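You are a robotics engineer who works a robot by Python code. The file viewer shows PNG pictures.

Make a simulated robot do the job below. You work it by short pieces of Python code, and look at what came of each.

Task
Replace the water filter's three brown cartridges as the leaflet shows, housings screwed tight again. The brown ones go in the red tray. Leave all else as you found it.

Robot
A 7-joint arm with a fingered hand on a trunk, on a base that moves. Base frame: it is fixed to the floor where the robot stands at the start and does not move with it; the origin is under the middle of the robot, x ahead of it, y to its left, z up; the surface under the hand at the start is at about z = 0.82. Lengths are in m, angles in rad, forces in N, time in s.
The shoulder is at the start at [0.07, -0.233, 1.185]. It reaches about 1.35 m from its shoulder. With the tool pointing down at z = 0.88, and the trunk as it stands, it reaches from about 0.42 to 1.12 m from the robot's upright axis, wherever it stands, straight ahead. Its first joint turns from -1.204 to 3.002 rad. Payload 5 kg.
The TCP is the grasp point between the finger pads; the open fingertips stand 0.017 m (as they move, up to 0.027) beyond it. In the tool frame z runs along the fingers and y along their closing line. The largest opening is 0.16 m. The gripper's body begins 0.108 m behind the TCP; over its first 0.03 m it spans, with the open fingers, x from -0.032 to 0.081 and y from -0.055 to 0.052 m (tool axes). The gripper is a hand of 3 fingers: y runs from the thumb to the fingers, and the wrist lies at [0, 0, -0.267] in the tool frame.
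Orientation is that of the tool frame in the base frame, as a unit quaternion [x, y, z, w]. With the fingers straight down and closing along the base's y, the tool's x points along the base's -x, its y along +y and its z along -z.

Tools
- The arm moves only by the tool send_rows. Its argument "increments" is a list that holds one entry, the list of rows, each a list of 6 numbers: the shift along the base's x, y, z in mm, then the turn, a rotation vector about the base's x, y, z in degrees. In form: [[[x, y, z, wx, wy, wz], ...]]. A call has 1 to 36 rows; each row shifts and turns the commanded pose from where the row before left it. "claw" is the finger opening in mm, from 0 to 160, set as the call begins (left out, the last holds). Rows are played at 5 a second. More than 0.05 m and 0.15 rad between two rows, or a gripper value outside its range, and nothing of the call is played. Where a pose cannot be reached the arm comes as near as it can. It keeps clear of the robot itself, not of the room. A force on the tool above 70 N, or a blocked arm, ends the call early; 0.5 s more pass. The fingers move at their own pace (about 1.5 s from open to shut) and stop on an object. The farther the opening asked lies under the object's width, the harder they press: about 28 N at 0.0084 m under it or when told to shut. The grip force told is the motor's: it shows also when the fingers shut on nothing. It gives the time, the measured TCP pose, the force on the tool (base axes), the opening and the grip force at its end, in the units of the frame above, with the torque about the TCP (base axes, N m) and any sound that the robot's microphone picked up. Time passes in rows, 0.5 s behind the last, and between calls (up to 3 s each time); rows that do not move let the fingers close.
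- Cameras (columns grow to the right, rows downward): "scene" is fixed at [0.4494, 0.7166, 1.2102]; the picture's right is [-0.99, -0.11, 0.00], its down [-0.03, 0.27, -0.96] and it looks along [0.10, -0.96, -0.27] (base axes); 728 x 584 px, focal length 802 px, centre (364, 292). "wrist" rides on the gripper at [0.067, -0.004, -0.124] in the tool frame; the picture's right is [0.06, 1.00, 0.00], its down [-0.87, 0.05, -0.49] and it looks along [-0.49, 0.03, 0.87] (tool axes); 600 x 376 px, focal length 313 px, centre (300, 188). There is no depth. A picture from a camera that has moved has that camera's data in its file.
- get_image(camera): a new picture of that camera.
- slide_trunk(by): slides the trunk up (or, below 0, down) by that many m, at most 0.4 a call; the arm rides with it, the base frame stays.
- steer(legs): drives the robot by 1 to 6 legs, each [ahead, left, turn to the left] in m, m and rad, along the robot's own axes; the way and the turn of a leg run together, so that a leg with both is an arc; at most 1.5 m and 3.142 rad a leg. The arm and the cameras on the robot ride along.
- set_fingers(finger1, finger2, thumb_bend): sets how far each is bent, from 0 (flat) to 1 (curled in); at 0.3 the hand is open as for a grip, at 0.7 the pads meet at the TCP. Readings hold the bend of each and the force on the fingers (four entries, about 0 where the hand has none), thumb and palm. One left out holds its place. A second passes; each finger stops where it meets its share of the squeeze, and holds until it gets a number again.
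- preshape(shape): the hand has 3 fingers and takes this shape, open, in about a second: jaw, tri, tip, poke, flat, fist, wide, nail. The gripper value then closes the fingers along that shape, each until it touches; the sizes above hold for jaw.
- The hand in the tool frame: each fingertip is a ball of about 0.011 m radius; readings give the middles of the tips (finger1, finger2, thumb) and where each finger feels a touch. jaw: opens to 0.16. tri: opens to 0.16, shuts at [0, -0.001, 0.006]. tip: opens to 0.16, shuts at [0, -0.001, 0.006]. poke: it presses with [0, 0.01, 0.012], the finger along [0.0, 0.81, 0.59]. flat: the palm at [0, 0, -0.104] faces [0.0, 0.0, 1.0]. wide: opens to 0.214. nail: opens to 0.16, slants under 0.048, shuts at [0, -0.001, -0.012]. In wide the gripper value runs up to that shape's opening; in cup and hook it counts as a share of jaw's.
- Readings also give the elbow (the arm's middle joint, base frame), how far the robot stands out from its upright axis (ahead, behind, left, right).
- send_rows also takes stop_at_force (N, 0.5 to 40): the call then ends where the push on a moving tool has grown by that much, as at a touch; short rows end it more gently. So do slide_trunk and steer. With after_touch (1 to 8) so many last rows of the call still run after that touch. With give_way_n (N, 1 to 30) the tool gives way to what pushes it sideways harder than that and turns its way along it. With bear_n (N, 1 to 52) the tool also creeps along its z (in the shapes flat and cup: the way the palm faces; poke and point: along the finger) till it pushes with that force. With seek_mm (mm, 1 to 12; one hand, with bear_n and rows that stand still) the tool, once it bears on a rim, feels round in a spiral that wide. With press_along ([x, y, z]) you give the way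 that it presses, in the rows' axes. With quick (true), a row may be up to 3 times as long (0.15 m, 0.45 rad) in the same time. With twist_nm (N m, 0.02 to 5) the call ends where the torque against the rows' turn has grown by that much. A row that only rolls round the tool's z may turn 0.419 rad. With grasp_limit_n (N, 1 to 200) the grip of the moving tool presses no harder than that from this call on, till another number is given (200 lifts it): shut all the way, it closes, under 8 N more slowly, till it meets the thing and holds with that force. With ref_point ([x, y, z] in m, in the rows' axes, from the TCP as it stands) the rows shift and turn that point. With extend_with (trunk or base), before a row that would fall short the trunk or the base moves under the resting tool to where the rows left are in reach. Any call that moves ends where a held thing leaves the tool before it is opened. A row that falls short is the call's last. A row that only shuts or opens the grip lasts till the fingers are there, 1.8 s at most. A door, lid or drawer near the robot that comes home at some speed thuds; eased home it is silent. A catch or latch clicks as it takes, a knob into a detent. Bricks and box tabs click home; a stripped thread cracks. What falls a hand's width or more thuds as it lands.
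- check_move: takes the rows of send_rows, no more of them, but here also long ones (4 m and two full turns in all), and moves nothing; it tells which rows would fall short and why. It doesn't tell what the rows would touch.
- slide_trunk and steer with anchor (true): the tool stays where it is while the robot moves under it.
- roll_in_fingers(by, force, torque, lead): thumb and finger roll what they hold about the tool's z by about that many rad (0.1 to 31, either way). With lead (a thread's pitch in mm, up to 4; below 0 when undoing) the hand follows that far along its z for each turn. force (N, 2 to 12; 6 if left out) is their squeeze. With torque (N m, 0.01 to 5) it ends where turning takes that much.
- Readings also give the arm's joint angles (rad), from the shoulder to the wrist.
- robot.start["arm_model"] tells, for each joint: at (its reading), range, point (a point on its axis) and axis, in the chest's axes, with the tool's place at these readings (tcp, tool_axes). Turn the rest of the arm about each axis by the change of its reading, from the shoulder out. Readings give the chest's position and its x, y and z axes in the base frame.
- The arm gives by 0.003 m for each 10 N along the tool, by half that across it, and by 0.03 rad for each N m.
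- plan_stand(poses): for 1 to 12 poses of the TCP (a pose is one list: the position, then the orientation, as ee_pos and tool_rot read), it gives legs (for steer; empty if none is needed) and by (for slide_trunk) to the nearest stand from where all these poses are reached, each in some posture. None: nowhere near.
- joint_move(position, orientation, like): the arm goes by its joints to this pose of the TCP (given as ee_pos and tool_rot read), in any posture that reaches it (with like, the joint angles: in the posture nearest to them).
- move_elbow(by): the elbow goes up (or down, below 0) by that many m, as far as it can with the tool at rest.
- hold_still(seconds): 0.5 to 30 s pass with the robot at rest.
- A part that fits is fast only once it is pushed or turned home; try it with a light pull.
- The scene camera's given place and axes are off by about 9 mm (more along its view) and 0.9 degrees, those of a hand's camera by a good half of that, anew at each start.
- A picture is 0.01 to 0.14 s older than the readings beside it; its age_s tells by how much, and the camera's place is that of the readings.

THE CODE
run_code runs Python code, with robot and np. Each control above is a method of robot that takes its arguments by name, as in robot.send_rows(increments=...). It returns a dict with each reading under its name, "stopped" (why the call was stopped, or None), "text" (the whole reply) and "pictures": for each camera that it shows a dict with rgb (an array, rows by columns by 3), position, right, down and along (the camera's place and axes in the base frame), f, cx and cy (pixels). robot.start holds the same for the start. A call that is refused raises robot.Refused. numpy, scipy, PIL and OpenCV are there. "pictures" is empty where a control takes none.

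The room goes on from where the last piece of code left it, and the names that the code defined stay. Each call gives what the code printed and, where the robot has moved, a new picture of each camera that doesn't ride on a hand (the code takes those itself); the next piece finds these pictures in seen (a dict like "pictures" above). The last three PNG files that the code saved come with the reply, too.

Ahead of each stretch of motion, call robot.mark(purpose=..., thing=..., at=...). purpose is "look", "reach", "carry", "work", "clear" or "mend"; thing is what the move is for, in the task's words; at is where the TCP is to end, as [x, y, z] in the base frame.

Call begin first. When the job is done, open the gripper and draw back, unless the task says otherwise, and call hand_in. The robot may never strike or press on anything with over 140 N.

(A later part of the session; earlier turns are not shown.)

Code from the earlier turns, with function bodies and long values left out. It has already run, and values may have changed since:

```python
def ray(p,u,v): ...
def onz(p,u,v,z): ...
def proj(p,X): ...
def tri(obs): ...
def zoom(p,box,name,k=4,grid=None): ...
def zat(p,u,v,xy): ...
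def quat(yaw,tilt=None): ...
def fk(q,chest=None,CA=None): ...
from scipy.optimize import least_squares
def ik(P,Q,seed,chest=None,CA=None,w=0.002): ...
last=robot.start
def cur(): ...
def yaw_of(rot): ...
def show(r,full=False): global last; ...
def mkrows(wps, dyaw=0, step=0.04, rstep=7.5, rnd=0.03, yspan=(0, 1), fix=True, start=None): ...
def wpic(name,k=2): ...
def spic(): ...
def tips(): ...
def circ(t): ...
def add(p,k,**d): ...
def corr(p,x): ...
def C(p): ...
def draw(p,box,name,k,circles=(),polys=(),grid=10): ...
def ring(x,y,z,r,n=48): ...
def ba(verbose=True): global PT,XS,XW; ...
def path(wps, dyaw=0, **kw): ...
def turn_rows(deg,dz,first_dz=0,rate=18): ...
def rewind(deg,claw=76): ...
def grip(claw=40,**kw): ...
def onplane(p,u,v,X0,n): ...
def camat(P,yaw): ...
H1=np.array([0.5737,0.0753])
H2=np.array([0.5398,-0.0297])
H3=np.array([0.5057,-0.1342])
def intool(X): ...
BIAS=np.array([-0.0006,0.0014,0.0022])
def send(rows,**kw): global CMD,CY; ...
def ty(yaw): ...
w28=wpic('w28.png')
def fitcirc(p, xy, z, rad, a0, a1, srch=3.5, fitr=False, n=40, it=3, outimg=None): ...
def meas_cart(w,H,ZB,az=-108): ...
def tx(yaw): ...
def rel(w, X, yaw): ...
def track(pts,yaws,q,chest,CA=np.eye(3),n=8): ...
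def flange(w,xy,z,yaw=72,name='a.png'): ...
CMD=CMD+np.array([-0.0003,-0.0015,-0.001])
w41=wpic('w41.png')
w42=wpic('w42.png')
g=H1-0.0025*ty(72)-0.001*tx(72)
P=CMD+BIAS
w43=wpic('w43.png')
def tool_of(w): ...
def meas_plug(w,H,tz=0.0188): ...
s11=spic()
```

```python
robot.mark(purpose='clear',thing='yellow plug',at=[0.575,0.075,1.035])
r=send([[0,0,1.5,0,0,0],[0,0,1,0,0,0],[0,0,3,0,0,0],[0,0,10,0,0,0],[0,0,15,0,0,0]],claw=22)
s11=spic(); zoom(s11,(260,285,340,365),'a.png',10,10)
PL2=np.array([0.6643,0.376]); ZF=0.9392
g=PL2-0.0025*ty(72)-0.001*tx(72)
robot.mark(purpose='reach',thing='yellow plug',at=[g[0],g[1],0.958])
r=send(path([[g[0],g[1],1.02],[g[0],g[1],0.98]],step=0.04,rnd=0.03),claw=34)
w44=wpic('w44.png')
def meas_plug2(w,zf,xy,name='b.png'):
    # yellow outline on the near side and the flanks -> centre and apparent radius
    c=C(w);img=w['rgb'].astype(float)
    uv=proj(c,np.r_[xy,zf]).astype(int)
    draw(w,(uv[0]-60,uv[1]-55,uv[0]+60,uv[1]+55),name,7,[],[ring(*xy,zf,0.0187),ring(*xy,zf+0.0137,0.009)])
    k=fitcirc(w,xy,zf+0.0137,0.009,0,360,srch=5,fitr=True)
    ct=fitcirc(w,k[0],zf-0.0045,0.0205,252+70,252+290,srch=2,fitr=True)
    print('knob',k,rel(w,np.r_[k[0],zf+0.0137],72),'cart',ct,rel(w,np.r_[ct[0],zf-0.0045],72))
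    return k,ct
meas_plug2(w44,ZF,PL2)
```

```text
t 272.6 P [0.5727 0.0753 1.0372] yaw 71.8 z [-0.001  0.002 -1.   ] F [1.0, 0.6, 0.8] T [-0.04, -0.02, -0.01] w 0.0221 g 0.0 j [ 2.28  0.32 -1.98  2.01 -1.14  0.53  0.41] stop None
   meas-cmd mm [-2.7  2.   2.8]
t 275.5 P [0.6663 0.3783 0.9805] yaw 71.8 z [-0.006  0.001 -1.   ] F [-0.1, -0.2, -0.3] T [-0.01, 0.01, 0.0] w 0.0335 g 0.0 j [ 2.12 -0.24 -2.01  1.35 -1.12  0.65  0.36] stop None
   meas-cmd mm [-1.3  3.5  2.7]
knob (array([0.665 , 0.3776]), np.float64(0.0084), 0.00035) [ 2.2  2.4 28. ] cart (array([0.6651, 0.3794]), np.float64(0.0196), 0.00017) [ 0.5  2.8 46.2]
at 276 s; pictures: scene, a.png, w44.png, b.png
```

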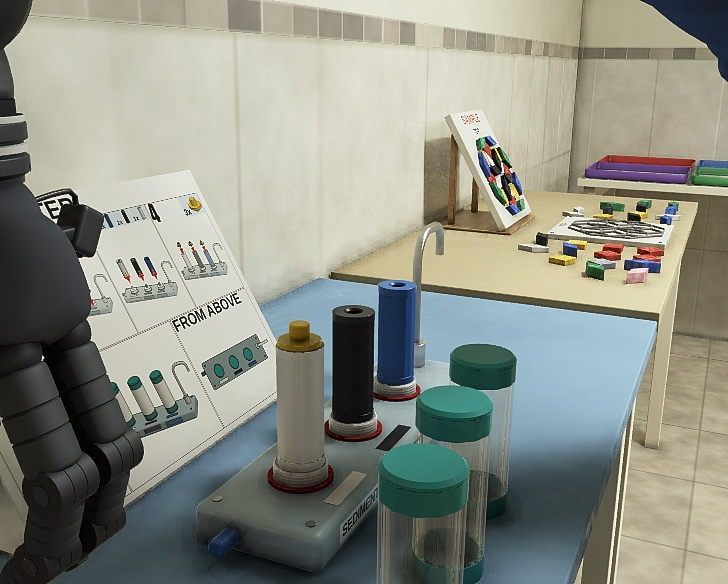

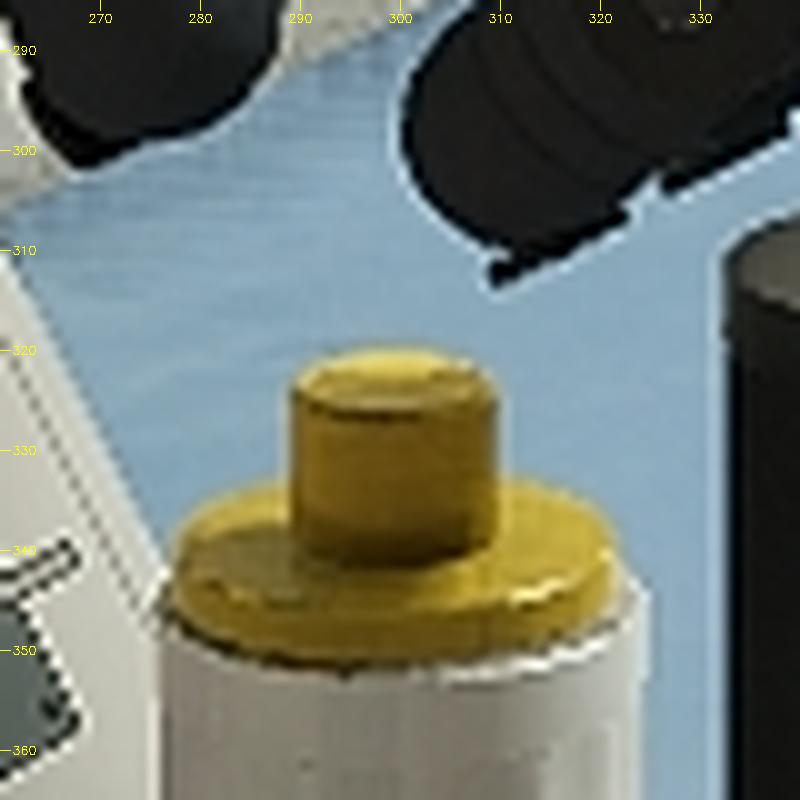

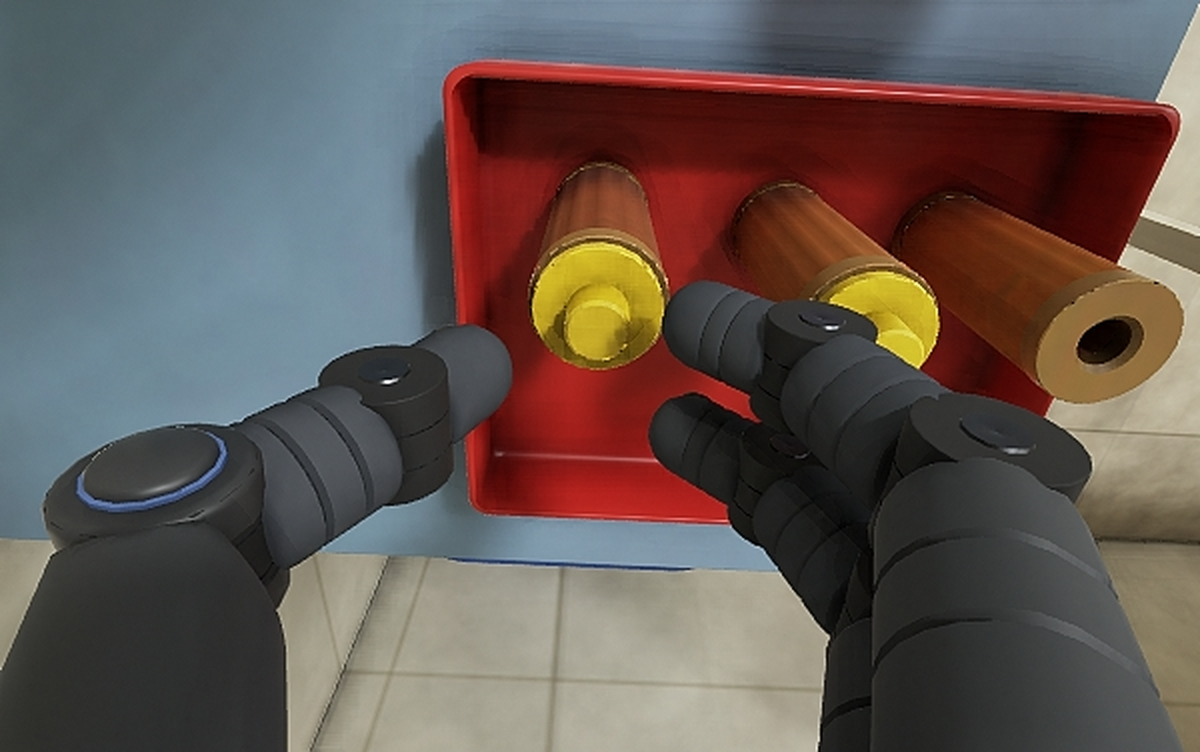

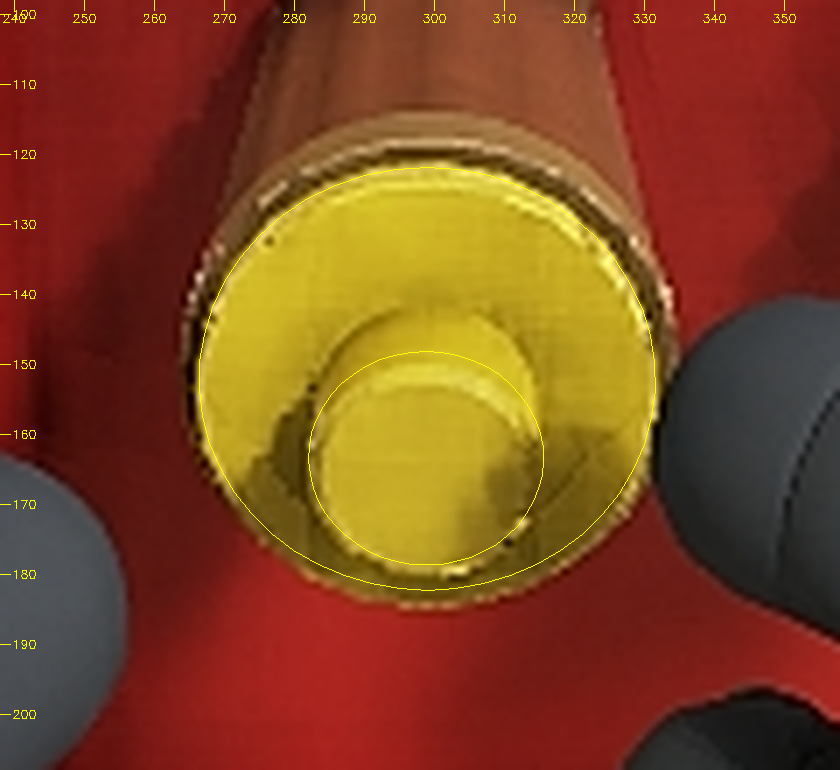

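```python
r=send([[0,0,-13.5,0,0,0],[0,0,-8.3,0,0,0]])
r=send([[0]*6]*5,claw=0,grasp_limit_n=13); print(last['fingertips'],last['finger forces'],last.get('touch'))
w45=wpic('w45.png')
g=H2-0.0025*ty(72)-0.002*tx(72)
robot.mark(purpose='carry',thing='yellow plug',at=[g[0],g[1],1.006])
r=send([[0,0,3,0,0,0],[0,0,7,0,0,0],[0,0,15,0,0,0]])
w46=wpic('w46.png')
```

```text
t 276.4 P [0.668  0.3776 0.9593] yaw 71.9 z [-0.004 -0.001 -1.   ] F [-1.2, 0.5, 0.4] T [0.03, -0.05, 0.02] w 0.0335 g 0.1 j [ 2.1  -0.24 -2.01  1.36 -1.11  0.62  0.37] stop None
   meas-cmd mm [0.4 2.8 3.3]
t 278.5 P [0.6683 0.3775 0.9591] yaw 71.9 z [-0.004  0.002 -1.   ] F [0.3, 1.2, 1.1] T [-0.03, 0.05, 0.0] w 0.0074 g 9.8 j [ 2.1  -0.24 -2.01  1.36 -1.11  0.62  0.36] stop None
   meas-cmd mm [0.7 2.7 3.1]
[[0.0142, 0.0175, 0.0055], [-0.0152, 0.0038, 0.0044], [-0.0003, -0.0143, 0.004]] [5.3, 0.9, 0.1, 0.0, 5.5, 0.0] [[0.0099, 0.0108, 0.0049], [-0.0059, 0.0051, 0.0043], [0.0019, -0.0051, 0.0047]]
t 279.5 P [0.668  0.3767 0.9827] yaw 71.9 z [-0.004  0.002 -1.   ] F [-0.3, 0.2, -0.1] T [0.0, 0.01, 0.01] w 0.0057 g 11.3 j [ 2.12 -0.23 -2.    1.35 -1.13  0.64  0.35] stop None
   meas-cmd mm [0.4 1.9 1.7]
at 280 s; pictures: scene, w45.png, w46.png
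```

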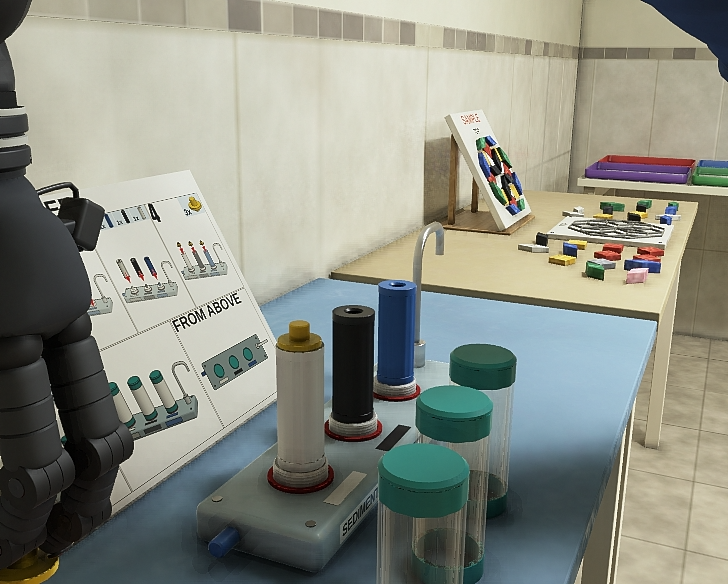

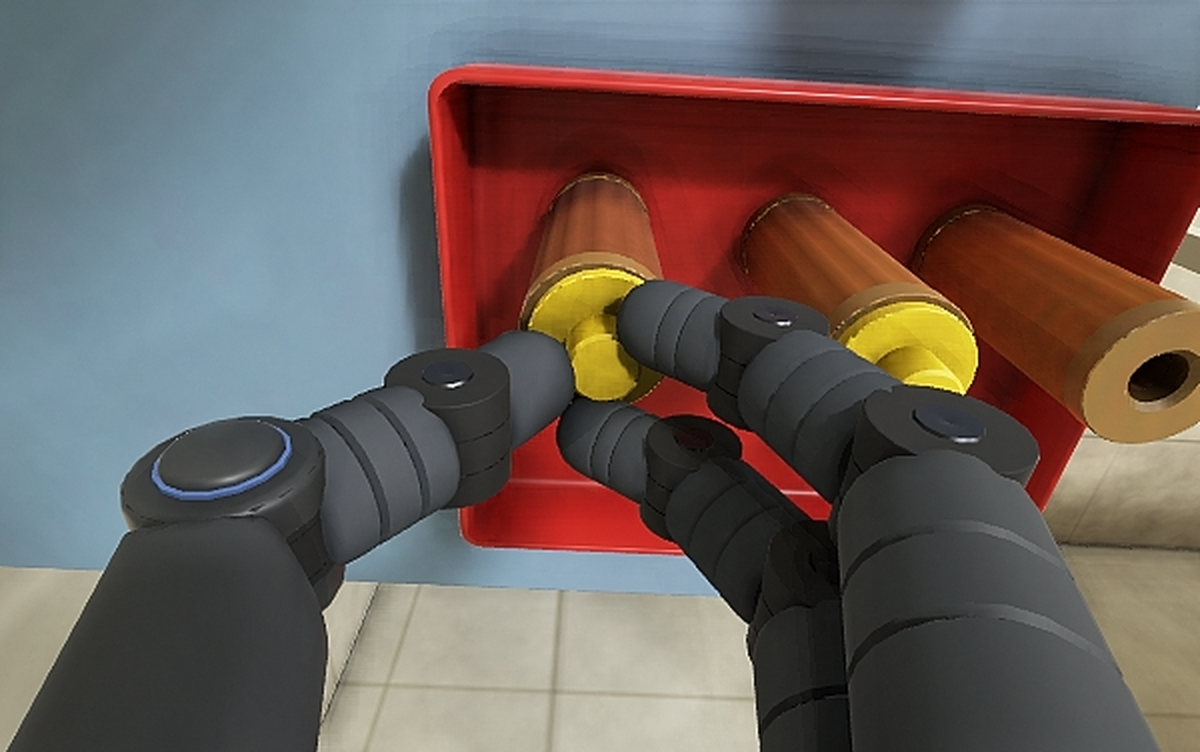

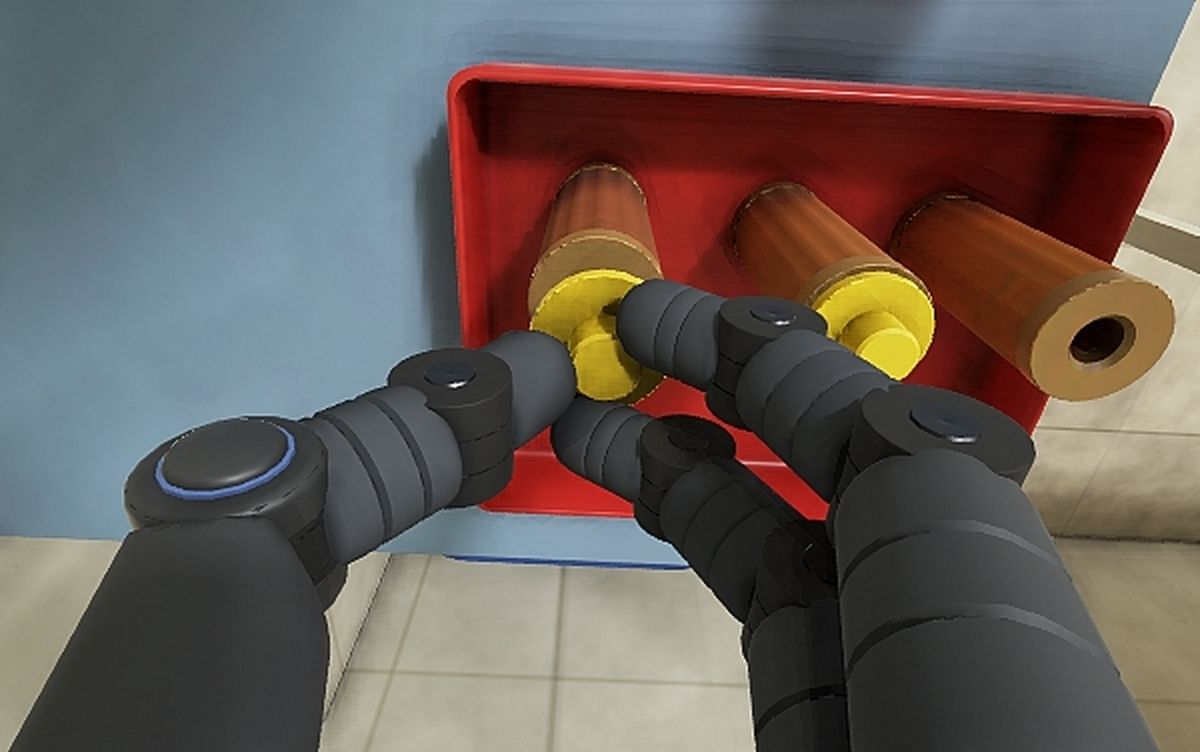

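```python
print(last['fingertips'],last['finger forces'])
x,zf=meas_plug(w46,None); rp=rel(w46,np.r_[x,zf],72); print(rp)
g=H2-rp[1]/1000*ty(72)-rp[0]/1000*tx(72)+np.array([-0.0005,-0.0008])
P=CMD+BIAS
r=send(path([[P[0],P[1],1.01],[0.62,0.20,1.055],[g[0]+0.01,g[1]+0.03,1.055],[g[0],g[1],1.04],[g[0],g[1],1.023]],step=0.035,rnd=0.03))
s11=spic(); zoom(s11,(315,255,395,335),'a.png',10,10)
w47=wpic('w47.png')
x,zf=meas_plug(w47,None); ct=fitcirc(w47,H2,0.9825,0.0205,252-70,252+40,srch=4,n=40)
print('plug',x,rel(w47,np.r_[x,zf],72),'cart',ct,'off',(x-ct[0])*1000,last['fingertips'])
draw(w47,(240,110,350,220),'b.png',7,[],[ring(*x,zf,0.0188),ring(*ct[0],0.9825,0.0205)])
```

```text
[[0.0142, 0.0175, 0.0055], [-0.014, 0.0031, 0.0042], [0.0001, -0.0127, 0.0034]] [7.6, 1.0, 0.0, 0.0, 7.8, 0.0]
[44.6 -4.3 22.3]
t 283.4 P [0.5484 0.0147 1.0223] yaw 71.9 z [-0.004  0.002 -1.   ] F [0.4, -0.2, -0.4] T [0.02, -0.01, -0.01] w 0.0033 g 10.1 j [ 2.29  0.43 -2.    2.13 -1.14  0.49  0.4 ] stop None
   meas-cmd mm [-1.2  2.9  1.5]
plug [0.5450804  0.01302556] [ 3.8  3.5 22.4] cart (array([ 0.5405, -0.0304]), 0.0205, 0.00023) off [ 4.5803997  43.42555568] [[0.0142, 0.0175, 0.0055], [-0.0155, 0.0038, 0.0049], [0.0001, -0.0127, 0.0034]]
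at 283 s; pictures: scene, a.png, w47.png, b.png
```

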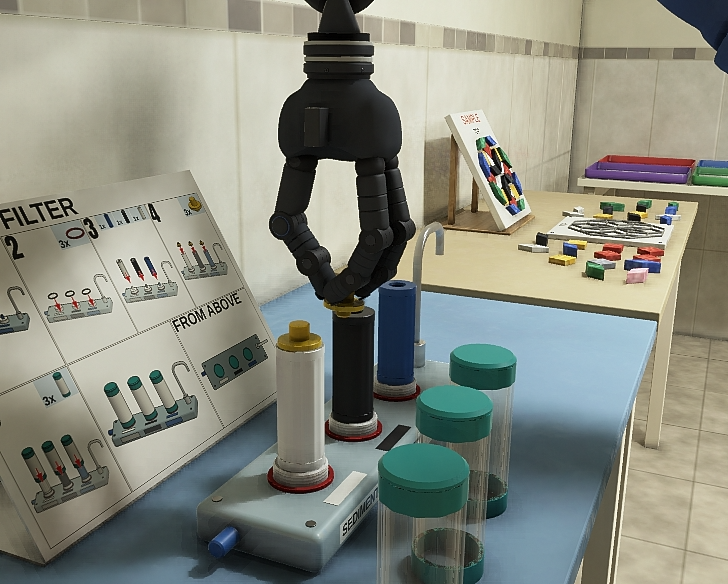

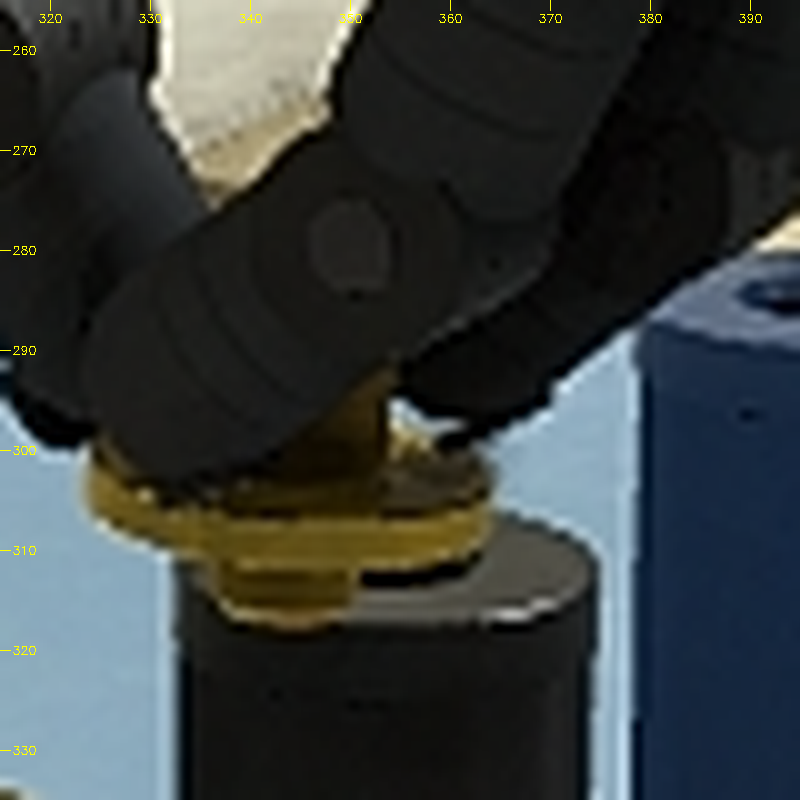

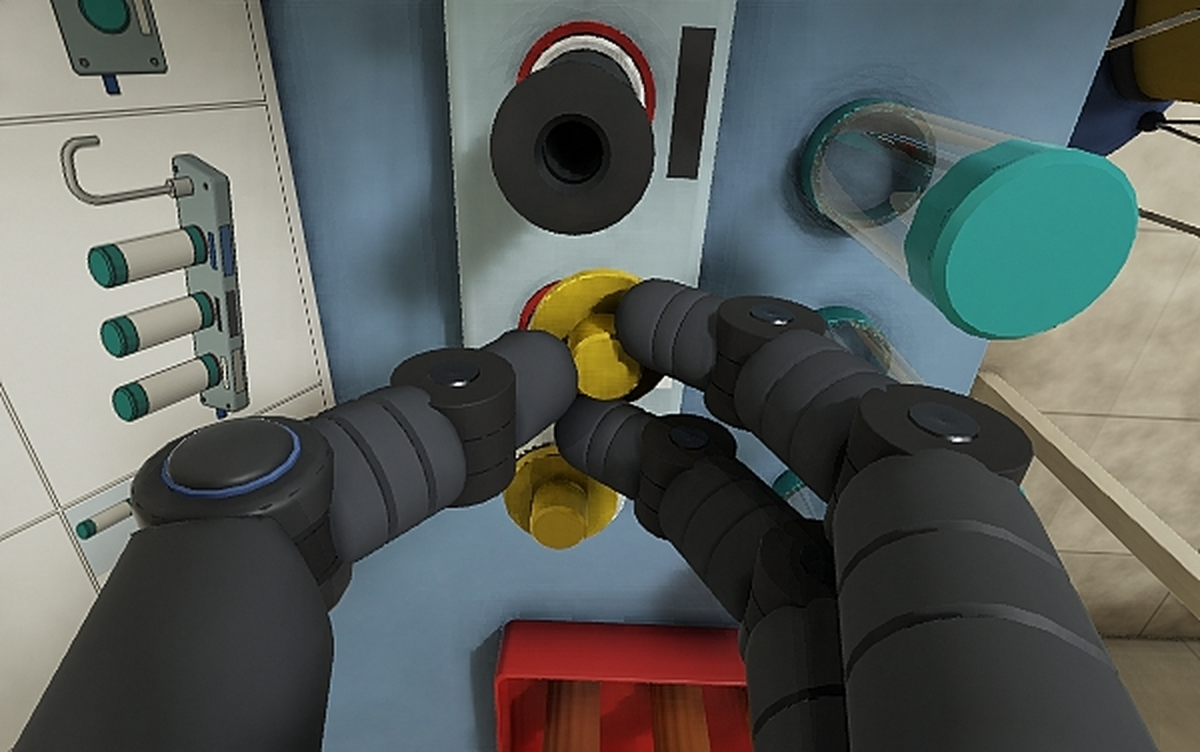

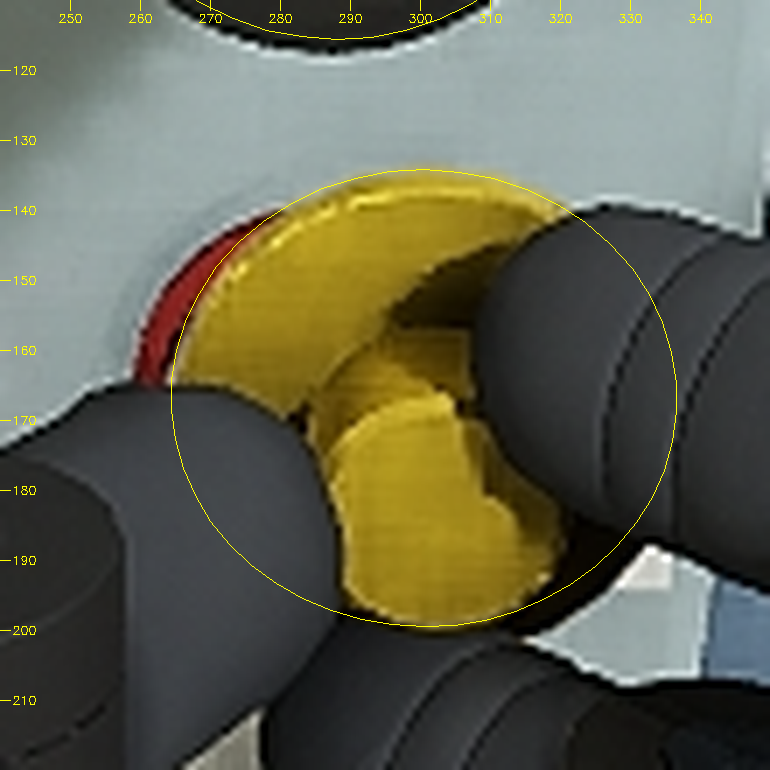

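```python
ct=fitcirc(w47,H2,0.9825,0.0205,0,360,srch=3,n=60,fitr=True); print(ct)
r=send([[-2.2,-22,0.5,0,0,0],[-2.2,-21.5,-0.5,0,0,0]])
s11=spic(); zoom(s11,(315,255,395,335),'a.png',10,10)
w48=wpic('w48.png')
x,zf=meas_plug(w48,None); ct=fitcirc(w48,H2,0.9825,0.0205,252-70,252+40,srch=4,n=40)
print('plug',x,rel(w48,np.r_[x,zf],72),'cart',ct,'off',(x-ct[0])*1000,last['fingertips'])
draw(w48,(240,110,350,220),'b.png',7,[],[ring(*x,zf,0.0188),ring(*ct[0],0.9825,0.0205)])
```

```text
(array([ 0.5412, -0.0298]), np.float64(0.0209), 0.00014)
t 284.8 P [ 0.5443 -0.0296  1.0231] yaw 71.9 z [-0.004  0.002 -1.   ] F [0.2, -0.7, -0.4] T [0.03, 0.0, -0.04] w 0.0033 g 9.9 j [ 2.31  0.51 -2.03  2.17 -1.15  0.49  0.36] stop None
   meas-cmd mm [-0.9  2.1  2.3]
plug [ 0.53934596 -0.03154822] [ 4.   4.1 22.4] cart (array([ 0.5397, -0.0301]), 0.0205, 0.00032) off [-0.35403667 -1.44821694] [[0.0142, 0.0175, 0.0055], [-0.0155, 0.0038, 0.0049], [0.0001, -0.0127, 0.0034]]
at 285 s; pictures: scene, a.png, w48.png, b.png
```

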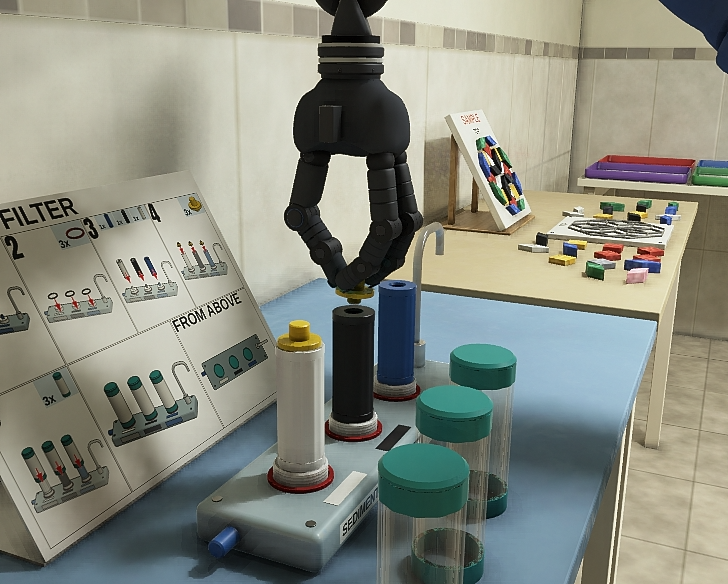

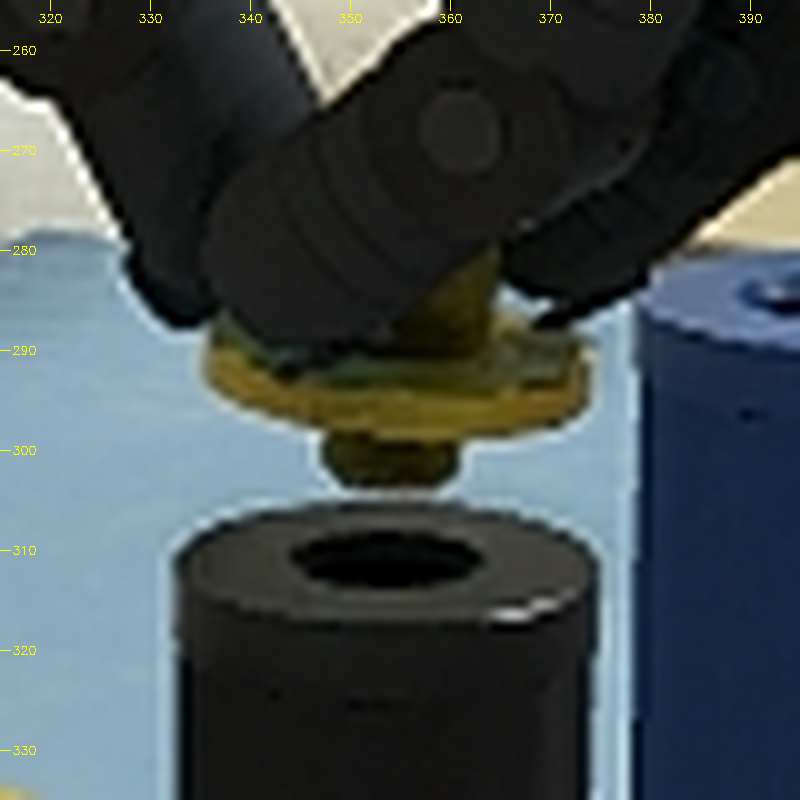

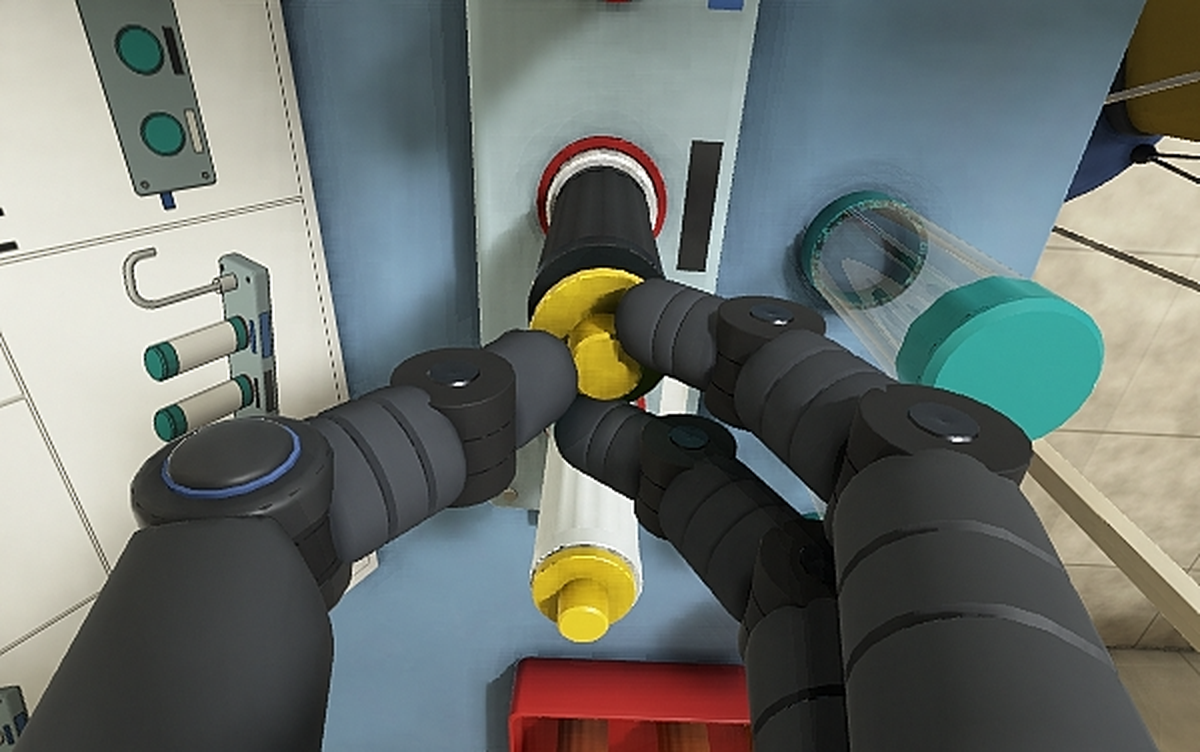

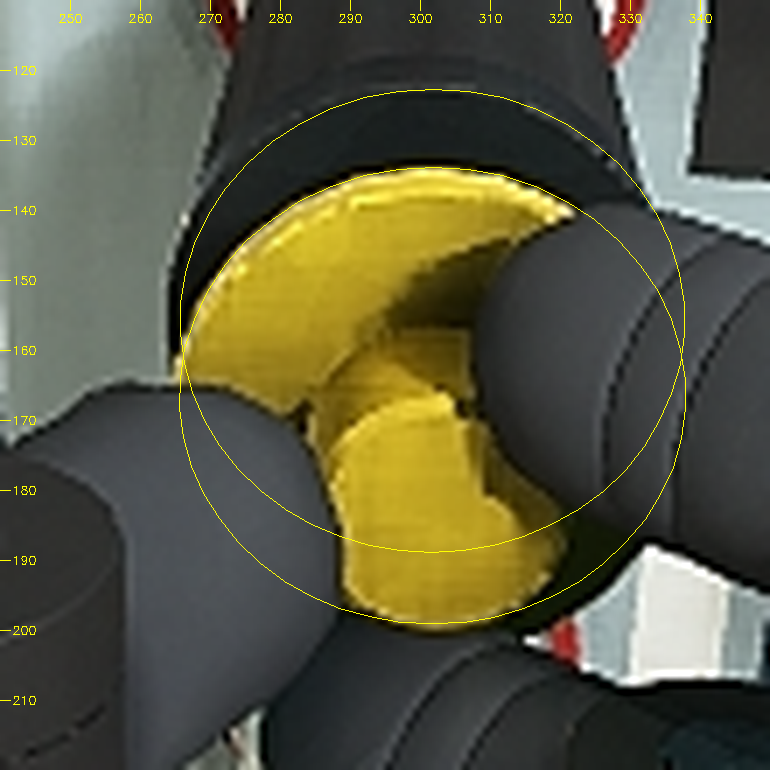

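```python
r=send([[0.5,0.6,-2,0,0,0]]+[[0,0,-3,0,0,0]]*7,stop_at_force=2.5)
s11=spic(); zoom(s11,(315,255,395,335),'a.png',10,10)
```

```text
t 287.0 P [ 0.5451 -0.0282  1.0047] yaw 71.9 z [-0.004  0.002 -1.   ] F [1.5, 0.8, 1.4] T [-0.04, 0.03, 0.0] w 0.0033 g 10.9 j [ 2.29  0.51 -2.04  2.17 -1.15  0.46  0.36] stop stopped in row 8: the force on the tool changed by as much as was asked; the commanded pose now lies on the row's line, as far along as the tool got
at 287 s; pictures: scene, a.png
```

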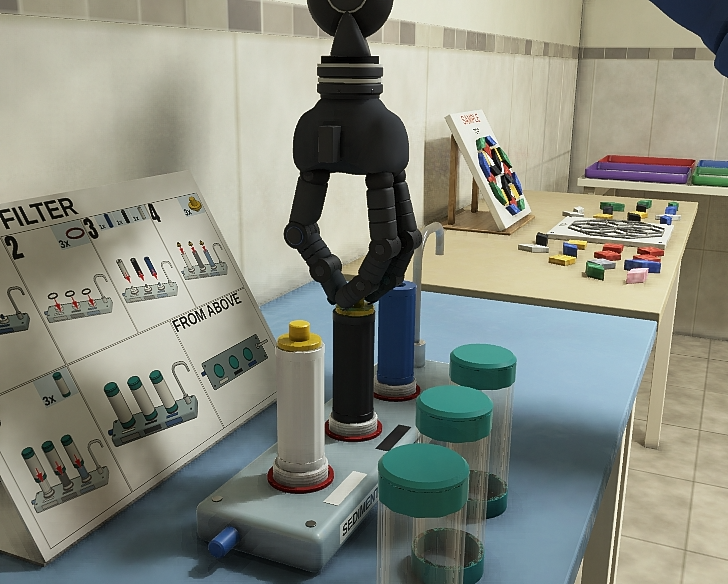

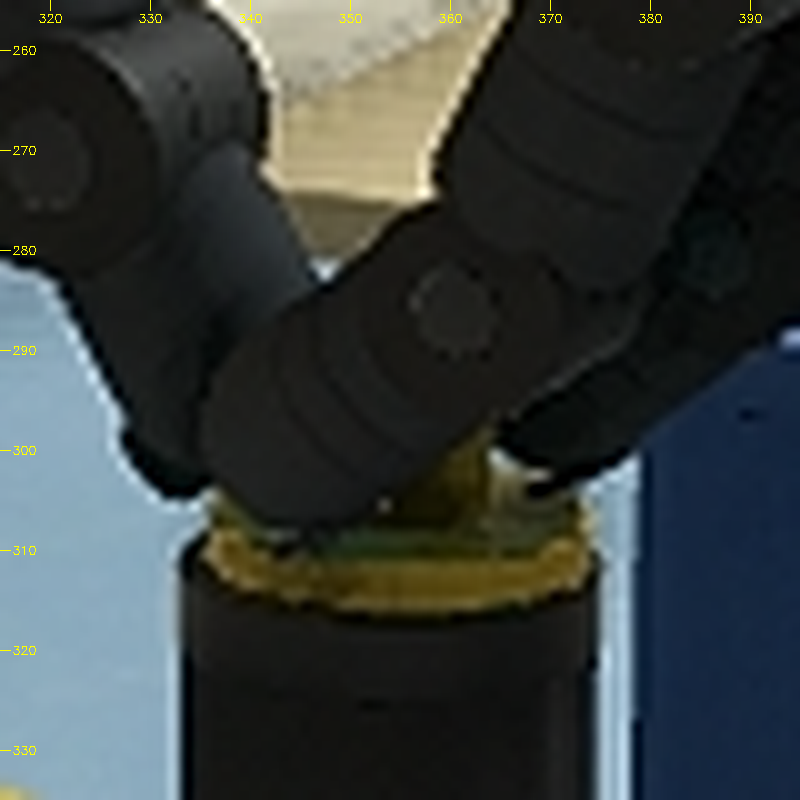

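```python
print(onz(C(w28),298,180,ZF+0.0137),onz(C(w46),444,176,ZF+0.0137))
robot.mark(purpose='clear',thing='yellow plug',at=[0.545,-0.028,1.035])
r=send([[0,0,1.5,0,0,0],[0,0,1,0,0,0],[0,0,3,0,0,0],[0,0,10,0,0,0],[0,0,17,0,0,0]],claw=26)
s11=spic(); zoom(s11,(315,255,395,335),'a.png',10,10)
PL3=(onz(C(w28),298,180,ZF+0.0137)+onz(C(w46),444,176,ZF+0.0137))[:2]/2
g=PL3-0.0025*ty(72)-0.0005*tx(72)
robot.mark(purpose='reach',thing='yellow plug',at=[g[0],g[1],0.958])
r=send(path([[0.555,0.08,1.045],[g[0],g[1],1.02],[g[0],g[1],0.98]],step=0.04,rnd=0.03),claw=34)
w49=wpic('w49.png')
meas_plug2(w49,ZF,PL3)
```

```text
[0.58791051 0.40474123 0.9529    ] [0.58815578 0.40355652 0.9529    ]
t 288.6 P [ 0.5436 -0.0285  1.0382] yaw 71.9 z [-0.004  0.002 -1.   ] F [-0.1, -0.5, -0.2] T [0.0, 0.0, 0.0] w 0.028 g 0.0 j [ 2.32  0.51 -2.01  2.16 -1.18  0.51  0.35] stop None
   meas-cmd mm [-2.1  2.6  3.2]
t 291.6 P [0.5901 0.4056 0.9801] yaw 71.9 z [-0.004 -0.001 -1.   ] F [0.4, -0.4, -0.3] T [-0.03, 0.0, -0.02] w 0.0352 g 0.1 j [ 2.15 -0.25 -1.93  1.47 -1.11  0.6   0.5 ] stop None
   meas-cmd mm [-1.1  3.2  2.3]
knob (array([0.5897, 0.4053]), np.float64(0.0089), 0.00016) [ 2.2  1.9 27.5] cart (array([0.5902, 0.4076]), np.float64(0.0195), 7e-05) [-0.2  2.1 45.7]
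at 292 s; pictures: scene, a.png, w49.png, b.png
```

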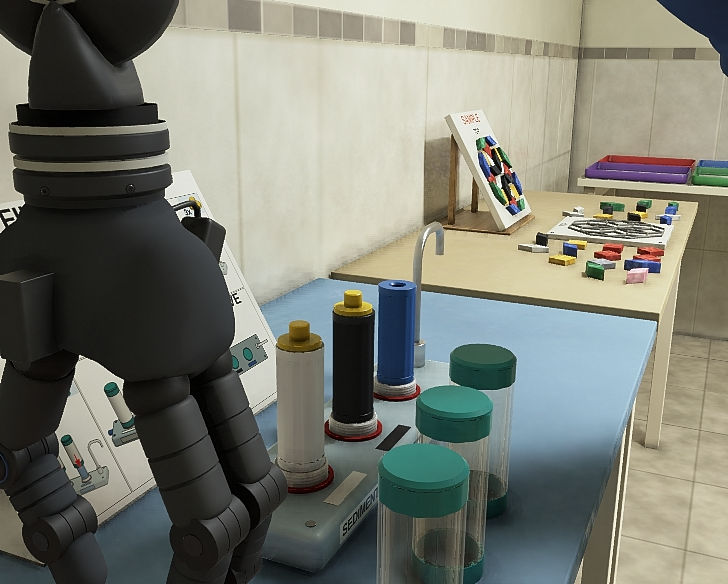

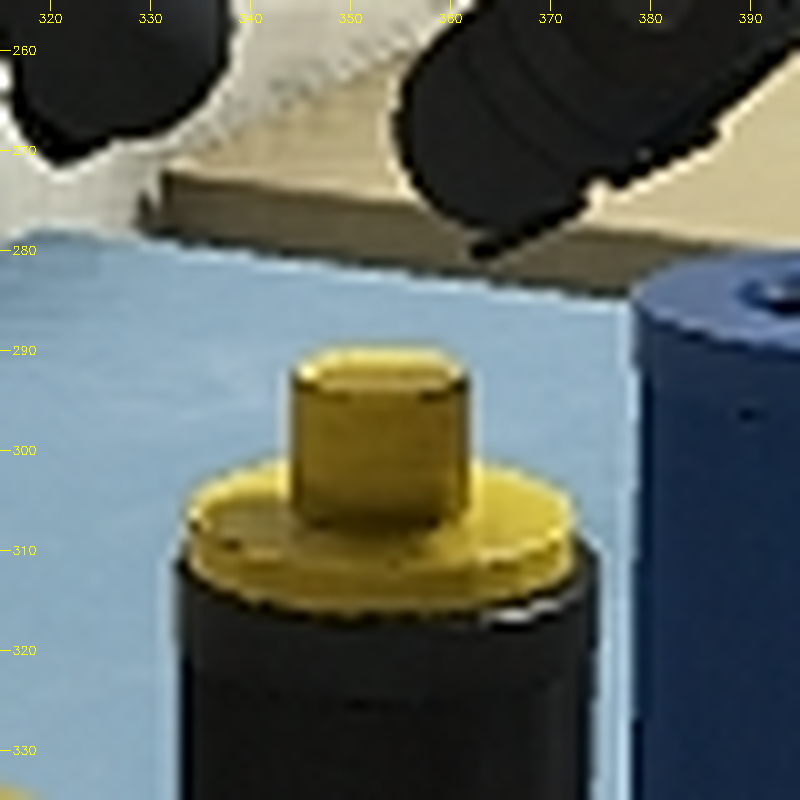

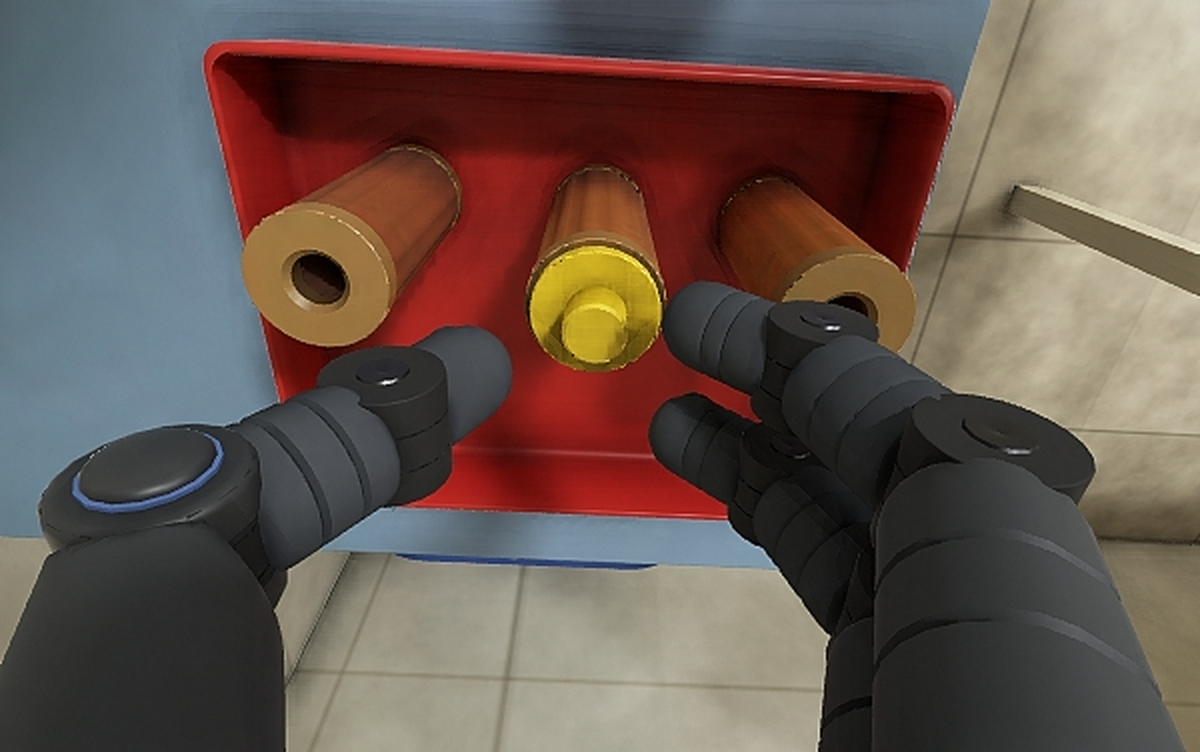

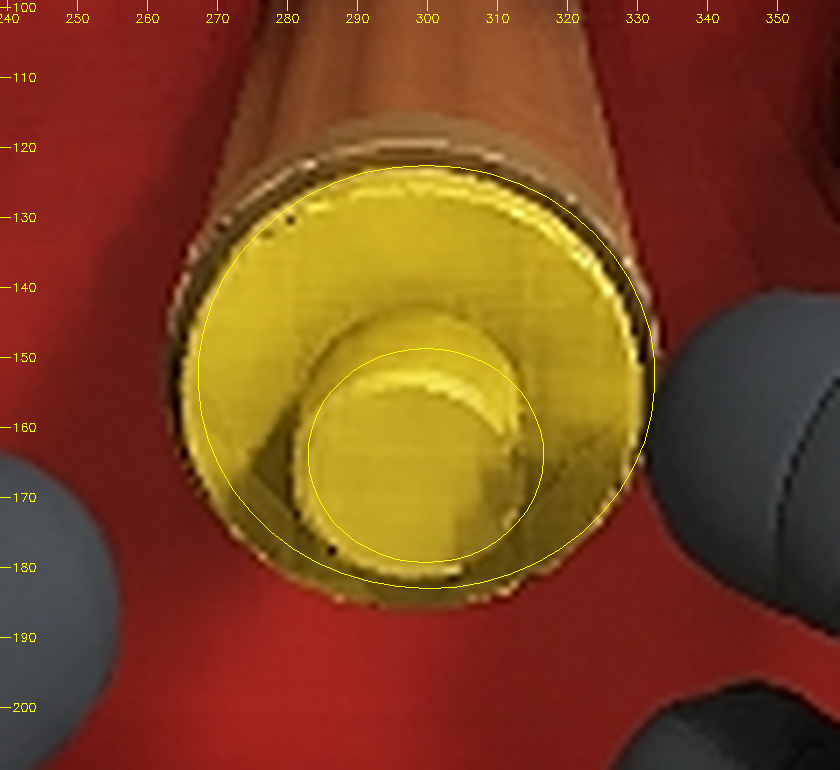

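```python
d=2.0*tx(72)-0.5*ty(72)
r=send([[d[0],d[1],-13.5,0,0,0],[0,0,-8.2,0,0,0]])
r=send([[0]*6]*5,claw=0,grasp_limit_n=13); print(last['fingertips'],last['finger forces'],last.get('touch'))
g=H3-0.0025*ty(72)-0.002*tx(72)
robot.mark(purpose='carry',thing='yellow plug',at=[g[0],g[1],1.006])
r=send([[0,0,3,0,0,0],[0,0,7,0,0,0],[0,0,15,0,0,0]]); print(last['fingertips'],last['finger forces'])
w50=wpic('w50.png'); zoom(w50,(240,110,350,220),'b.png',7,10)
```

```text
t 293.1 P [0.5898 0.4029 0.9587] yaw 71.9 z [-0.001  0.002 -1.   ] F [0.1, -0.4, 0.6] T [0.01, -0.02, 0.01] w 0.0352 g 0.1 j [ 2.12 -0.24 -1.94  1.49 -1.1   0.56  0.52] stop None
   meas-cmd mm [-1.2  2.5  2.6]
t 295.6 P [0.5898 0.403  0.9587] yaw 71.9 z [-0.004  0.002 -1.   ] F [0.5, -0.5, -0.1] T [-0.02, 0.02, -0.02] w 0.008 g 11.6 j [ 2.12 -0.24 -1.94  1.49 -1.1   0.56  0.52] stop None
   meas-cmd mm [-1.2  2.6  2.6]
[[0.0151, 0.0075, 0.0053], [-0.0144, 0.0146, 0.0068], [-0.0002, -0.0159, 0.004]] [1.8, 6.2, 0.1, 0.0, 7.2, 0.0] [[0.0068, 0.0041, 0.0054], [-0.0083, 0.0075, 0.0067], [-0.0011, -0.0067, 0.0049]]
t 296.8 P [0.5894 0.4034 0.9842] yaw 71.9 z [-0.004  0.002 -1.   ] F [0.4, 0.2, 0.3] T [-0.01, 0.03, 0.03] w 0.0062 g 12.5 j [ 2.14 -0.24 -1.92  1.48 -1.12  0.6   0.5 ] stop None
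   meas-cmd mm [-1.6  3.   3.1]
[[0.015, 0.0047, 0.0049], [-0.0147, 0.0138, 0.0058], [-0.0002, -0.0159, 0.004]] [3.0, 8.1, 0.0, 0.0, 9.7, 0.1]
at 297 s; pictures: scene, w50.png, b.png
```

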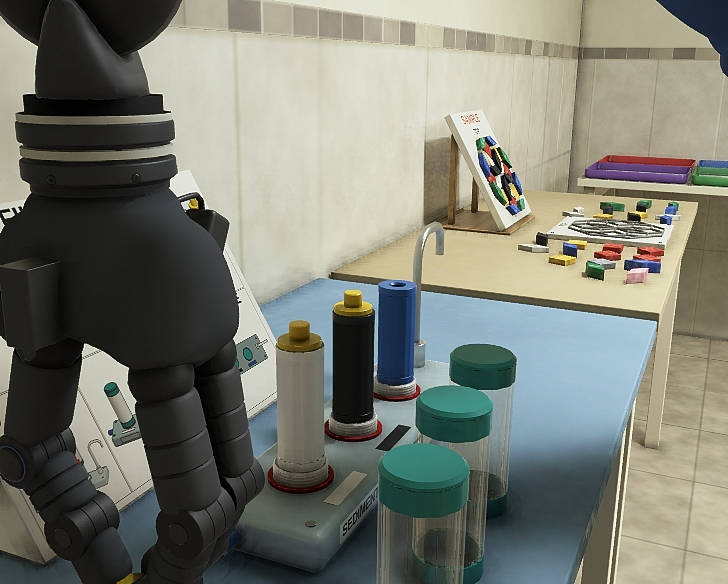

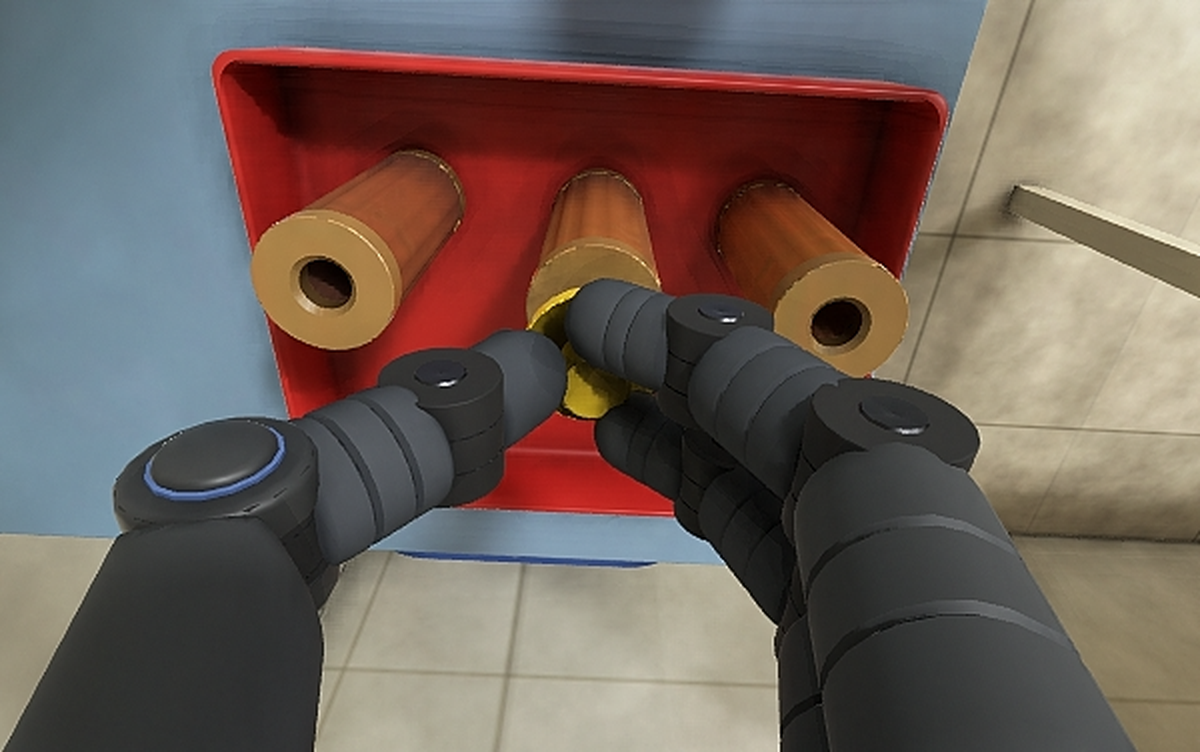

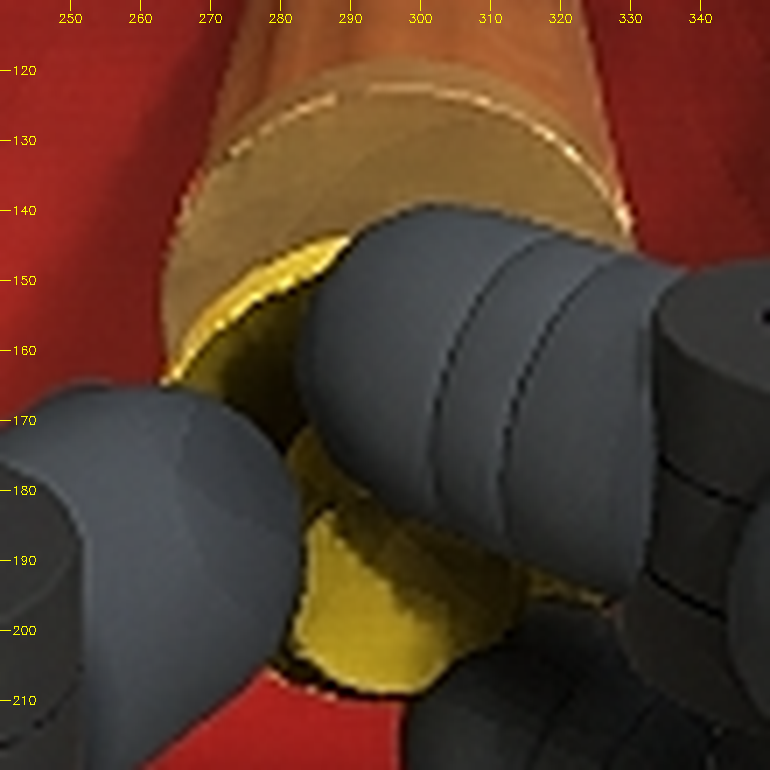

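```python
g=H3+np.array([0.0005,-0.0008])-0.0023*ty(72)+0.0012*tx(72)
P=CMD+BIAS
r=send(path([[P[0],P[1],1.01],[0.585,0.20,1.055],[g[0]+0.01,g[1]+0.03,1.055],[g[0],g[1],1.04],[g[0],g[1],1.023]],step=0.035,rnd=0.03))
s11=spic(); zoom(s11,(358,230,438,310),'a.png',10,10)
w51=wpic('w51.png')
zf=tool_of(w51)[0][2]-0.0224
x=fitcirc(w51,onz(C(w51),297,176.5,zf)[:2],zf,0.0188,252+15,252+70,srch=3,n=30)[0]
ct=fitcirc(w51,H3,0.9825,0.0205,252-50,252+85,srch=4,n=50)
print('plug',x,rel(w51,np.r_[x,zf],72),'cart',ct,'off',(x-ct[0])*1000,last['fingertips'])
draw(w51,(240,110,350,220),'b.png',7,[],[ring(*x,zf,0.0188),ring(*ct[0],0.9825,0.0205)])
```

```text
t 301.4 P [ 0.5099 -0.1355  1.0233] yaw 71.9 z [-0.004  0.002 -1.   ] F [-0.8, 0.3, 0.3] T [-0.01, 0.01, 0.0] w 0.0061 g 13.2 j [ 2.38  0.71 -2.09  2.29 -1.22  0.47  0.24] stop None
   meas-cmd mm [1.3 2.8 2.5]
plug [ 0.506  -0.1348] [-1.1  2.4 22.4] cart (array([ 0.5047, -0.1363]), 0.0205, 0.00016) off [1.3 1.5] [[0.0155, 0.006, 0.0044], [-0.0148, 0.0138, 0.0062], [0.0001, -0.0151, 0.0042]]
at 301 s; pictures: scene, a.png, w51.png, b.png
```

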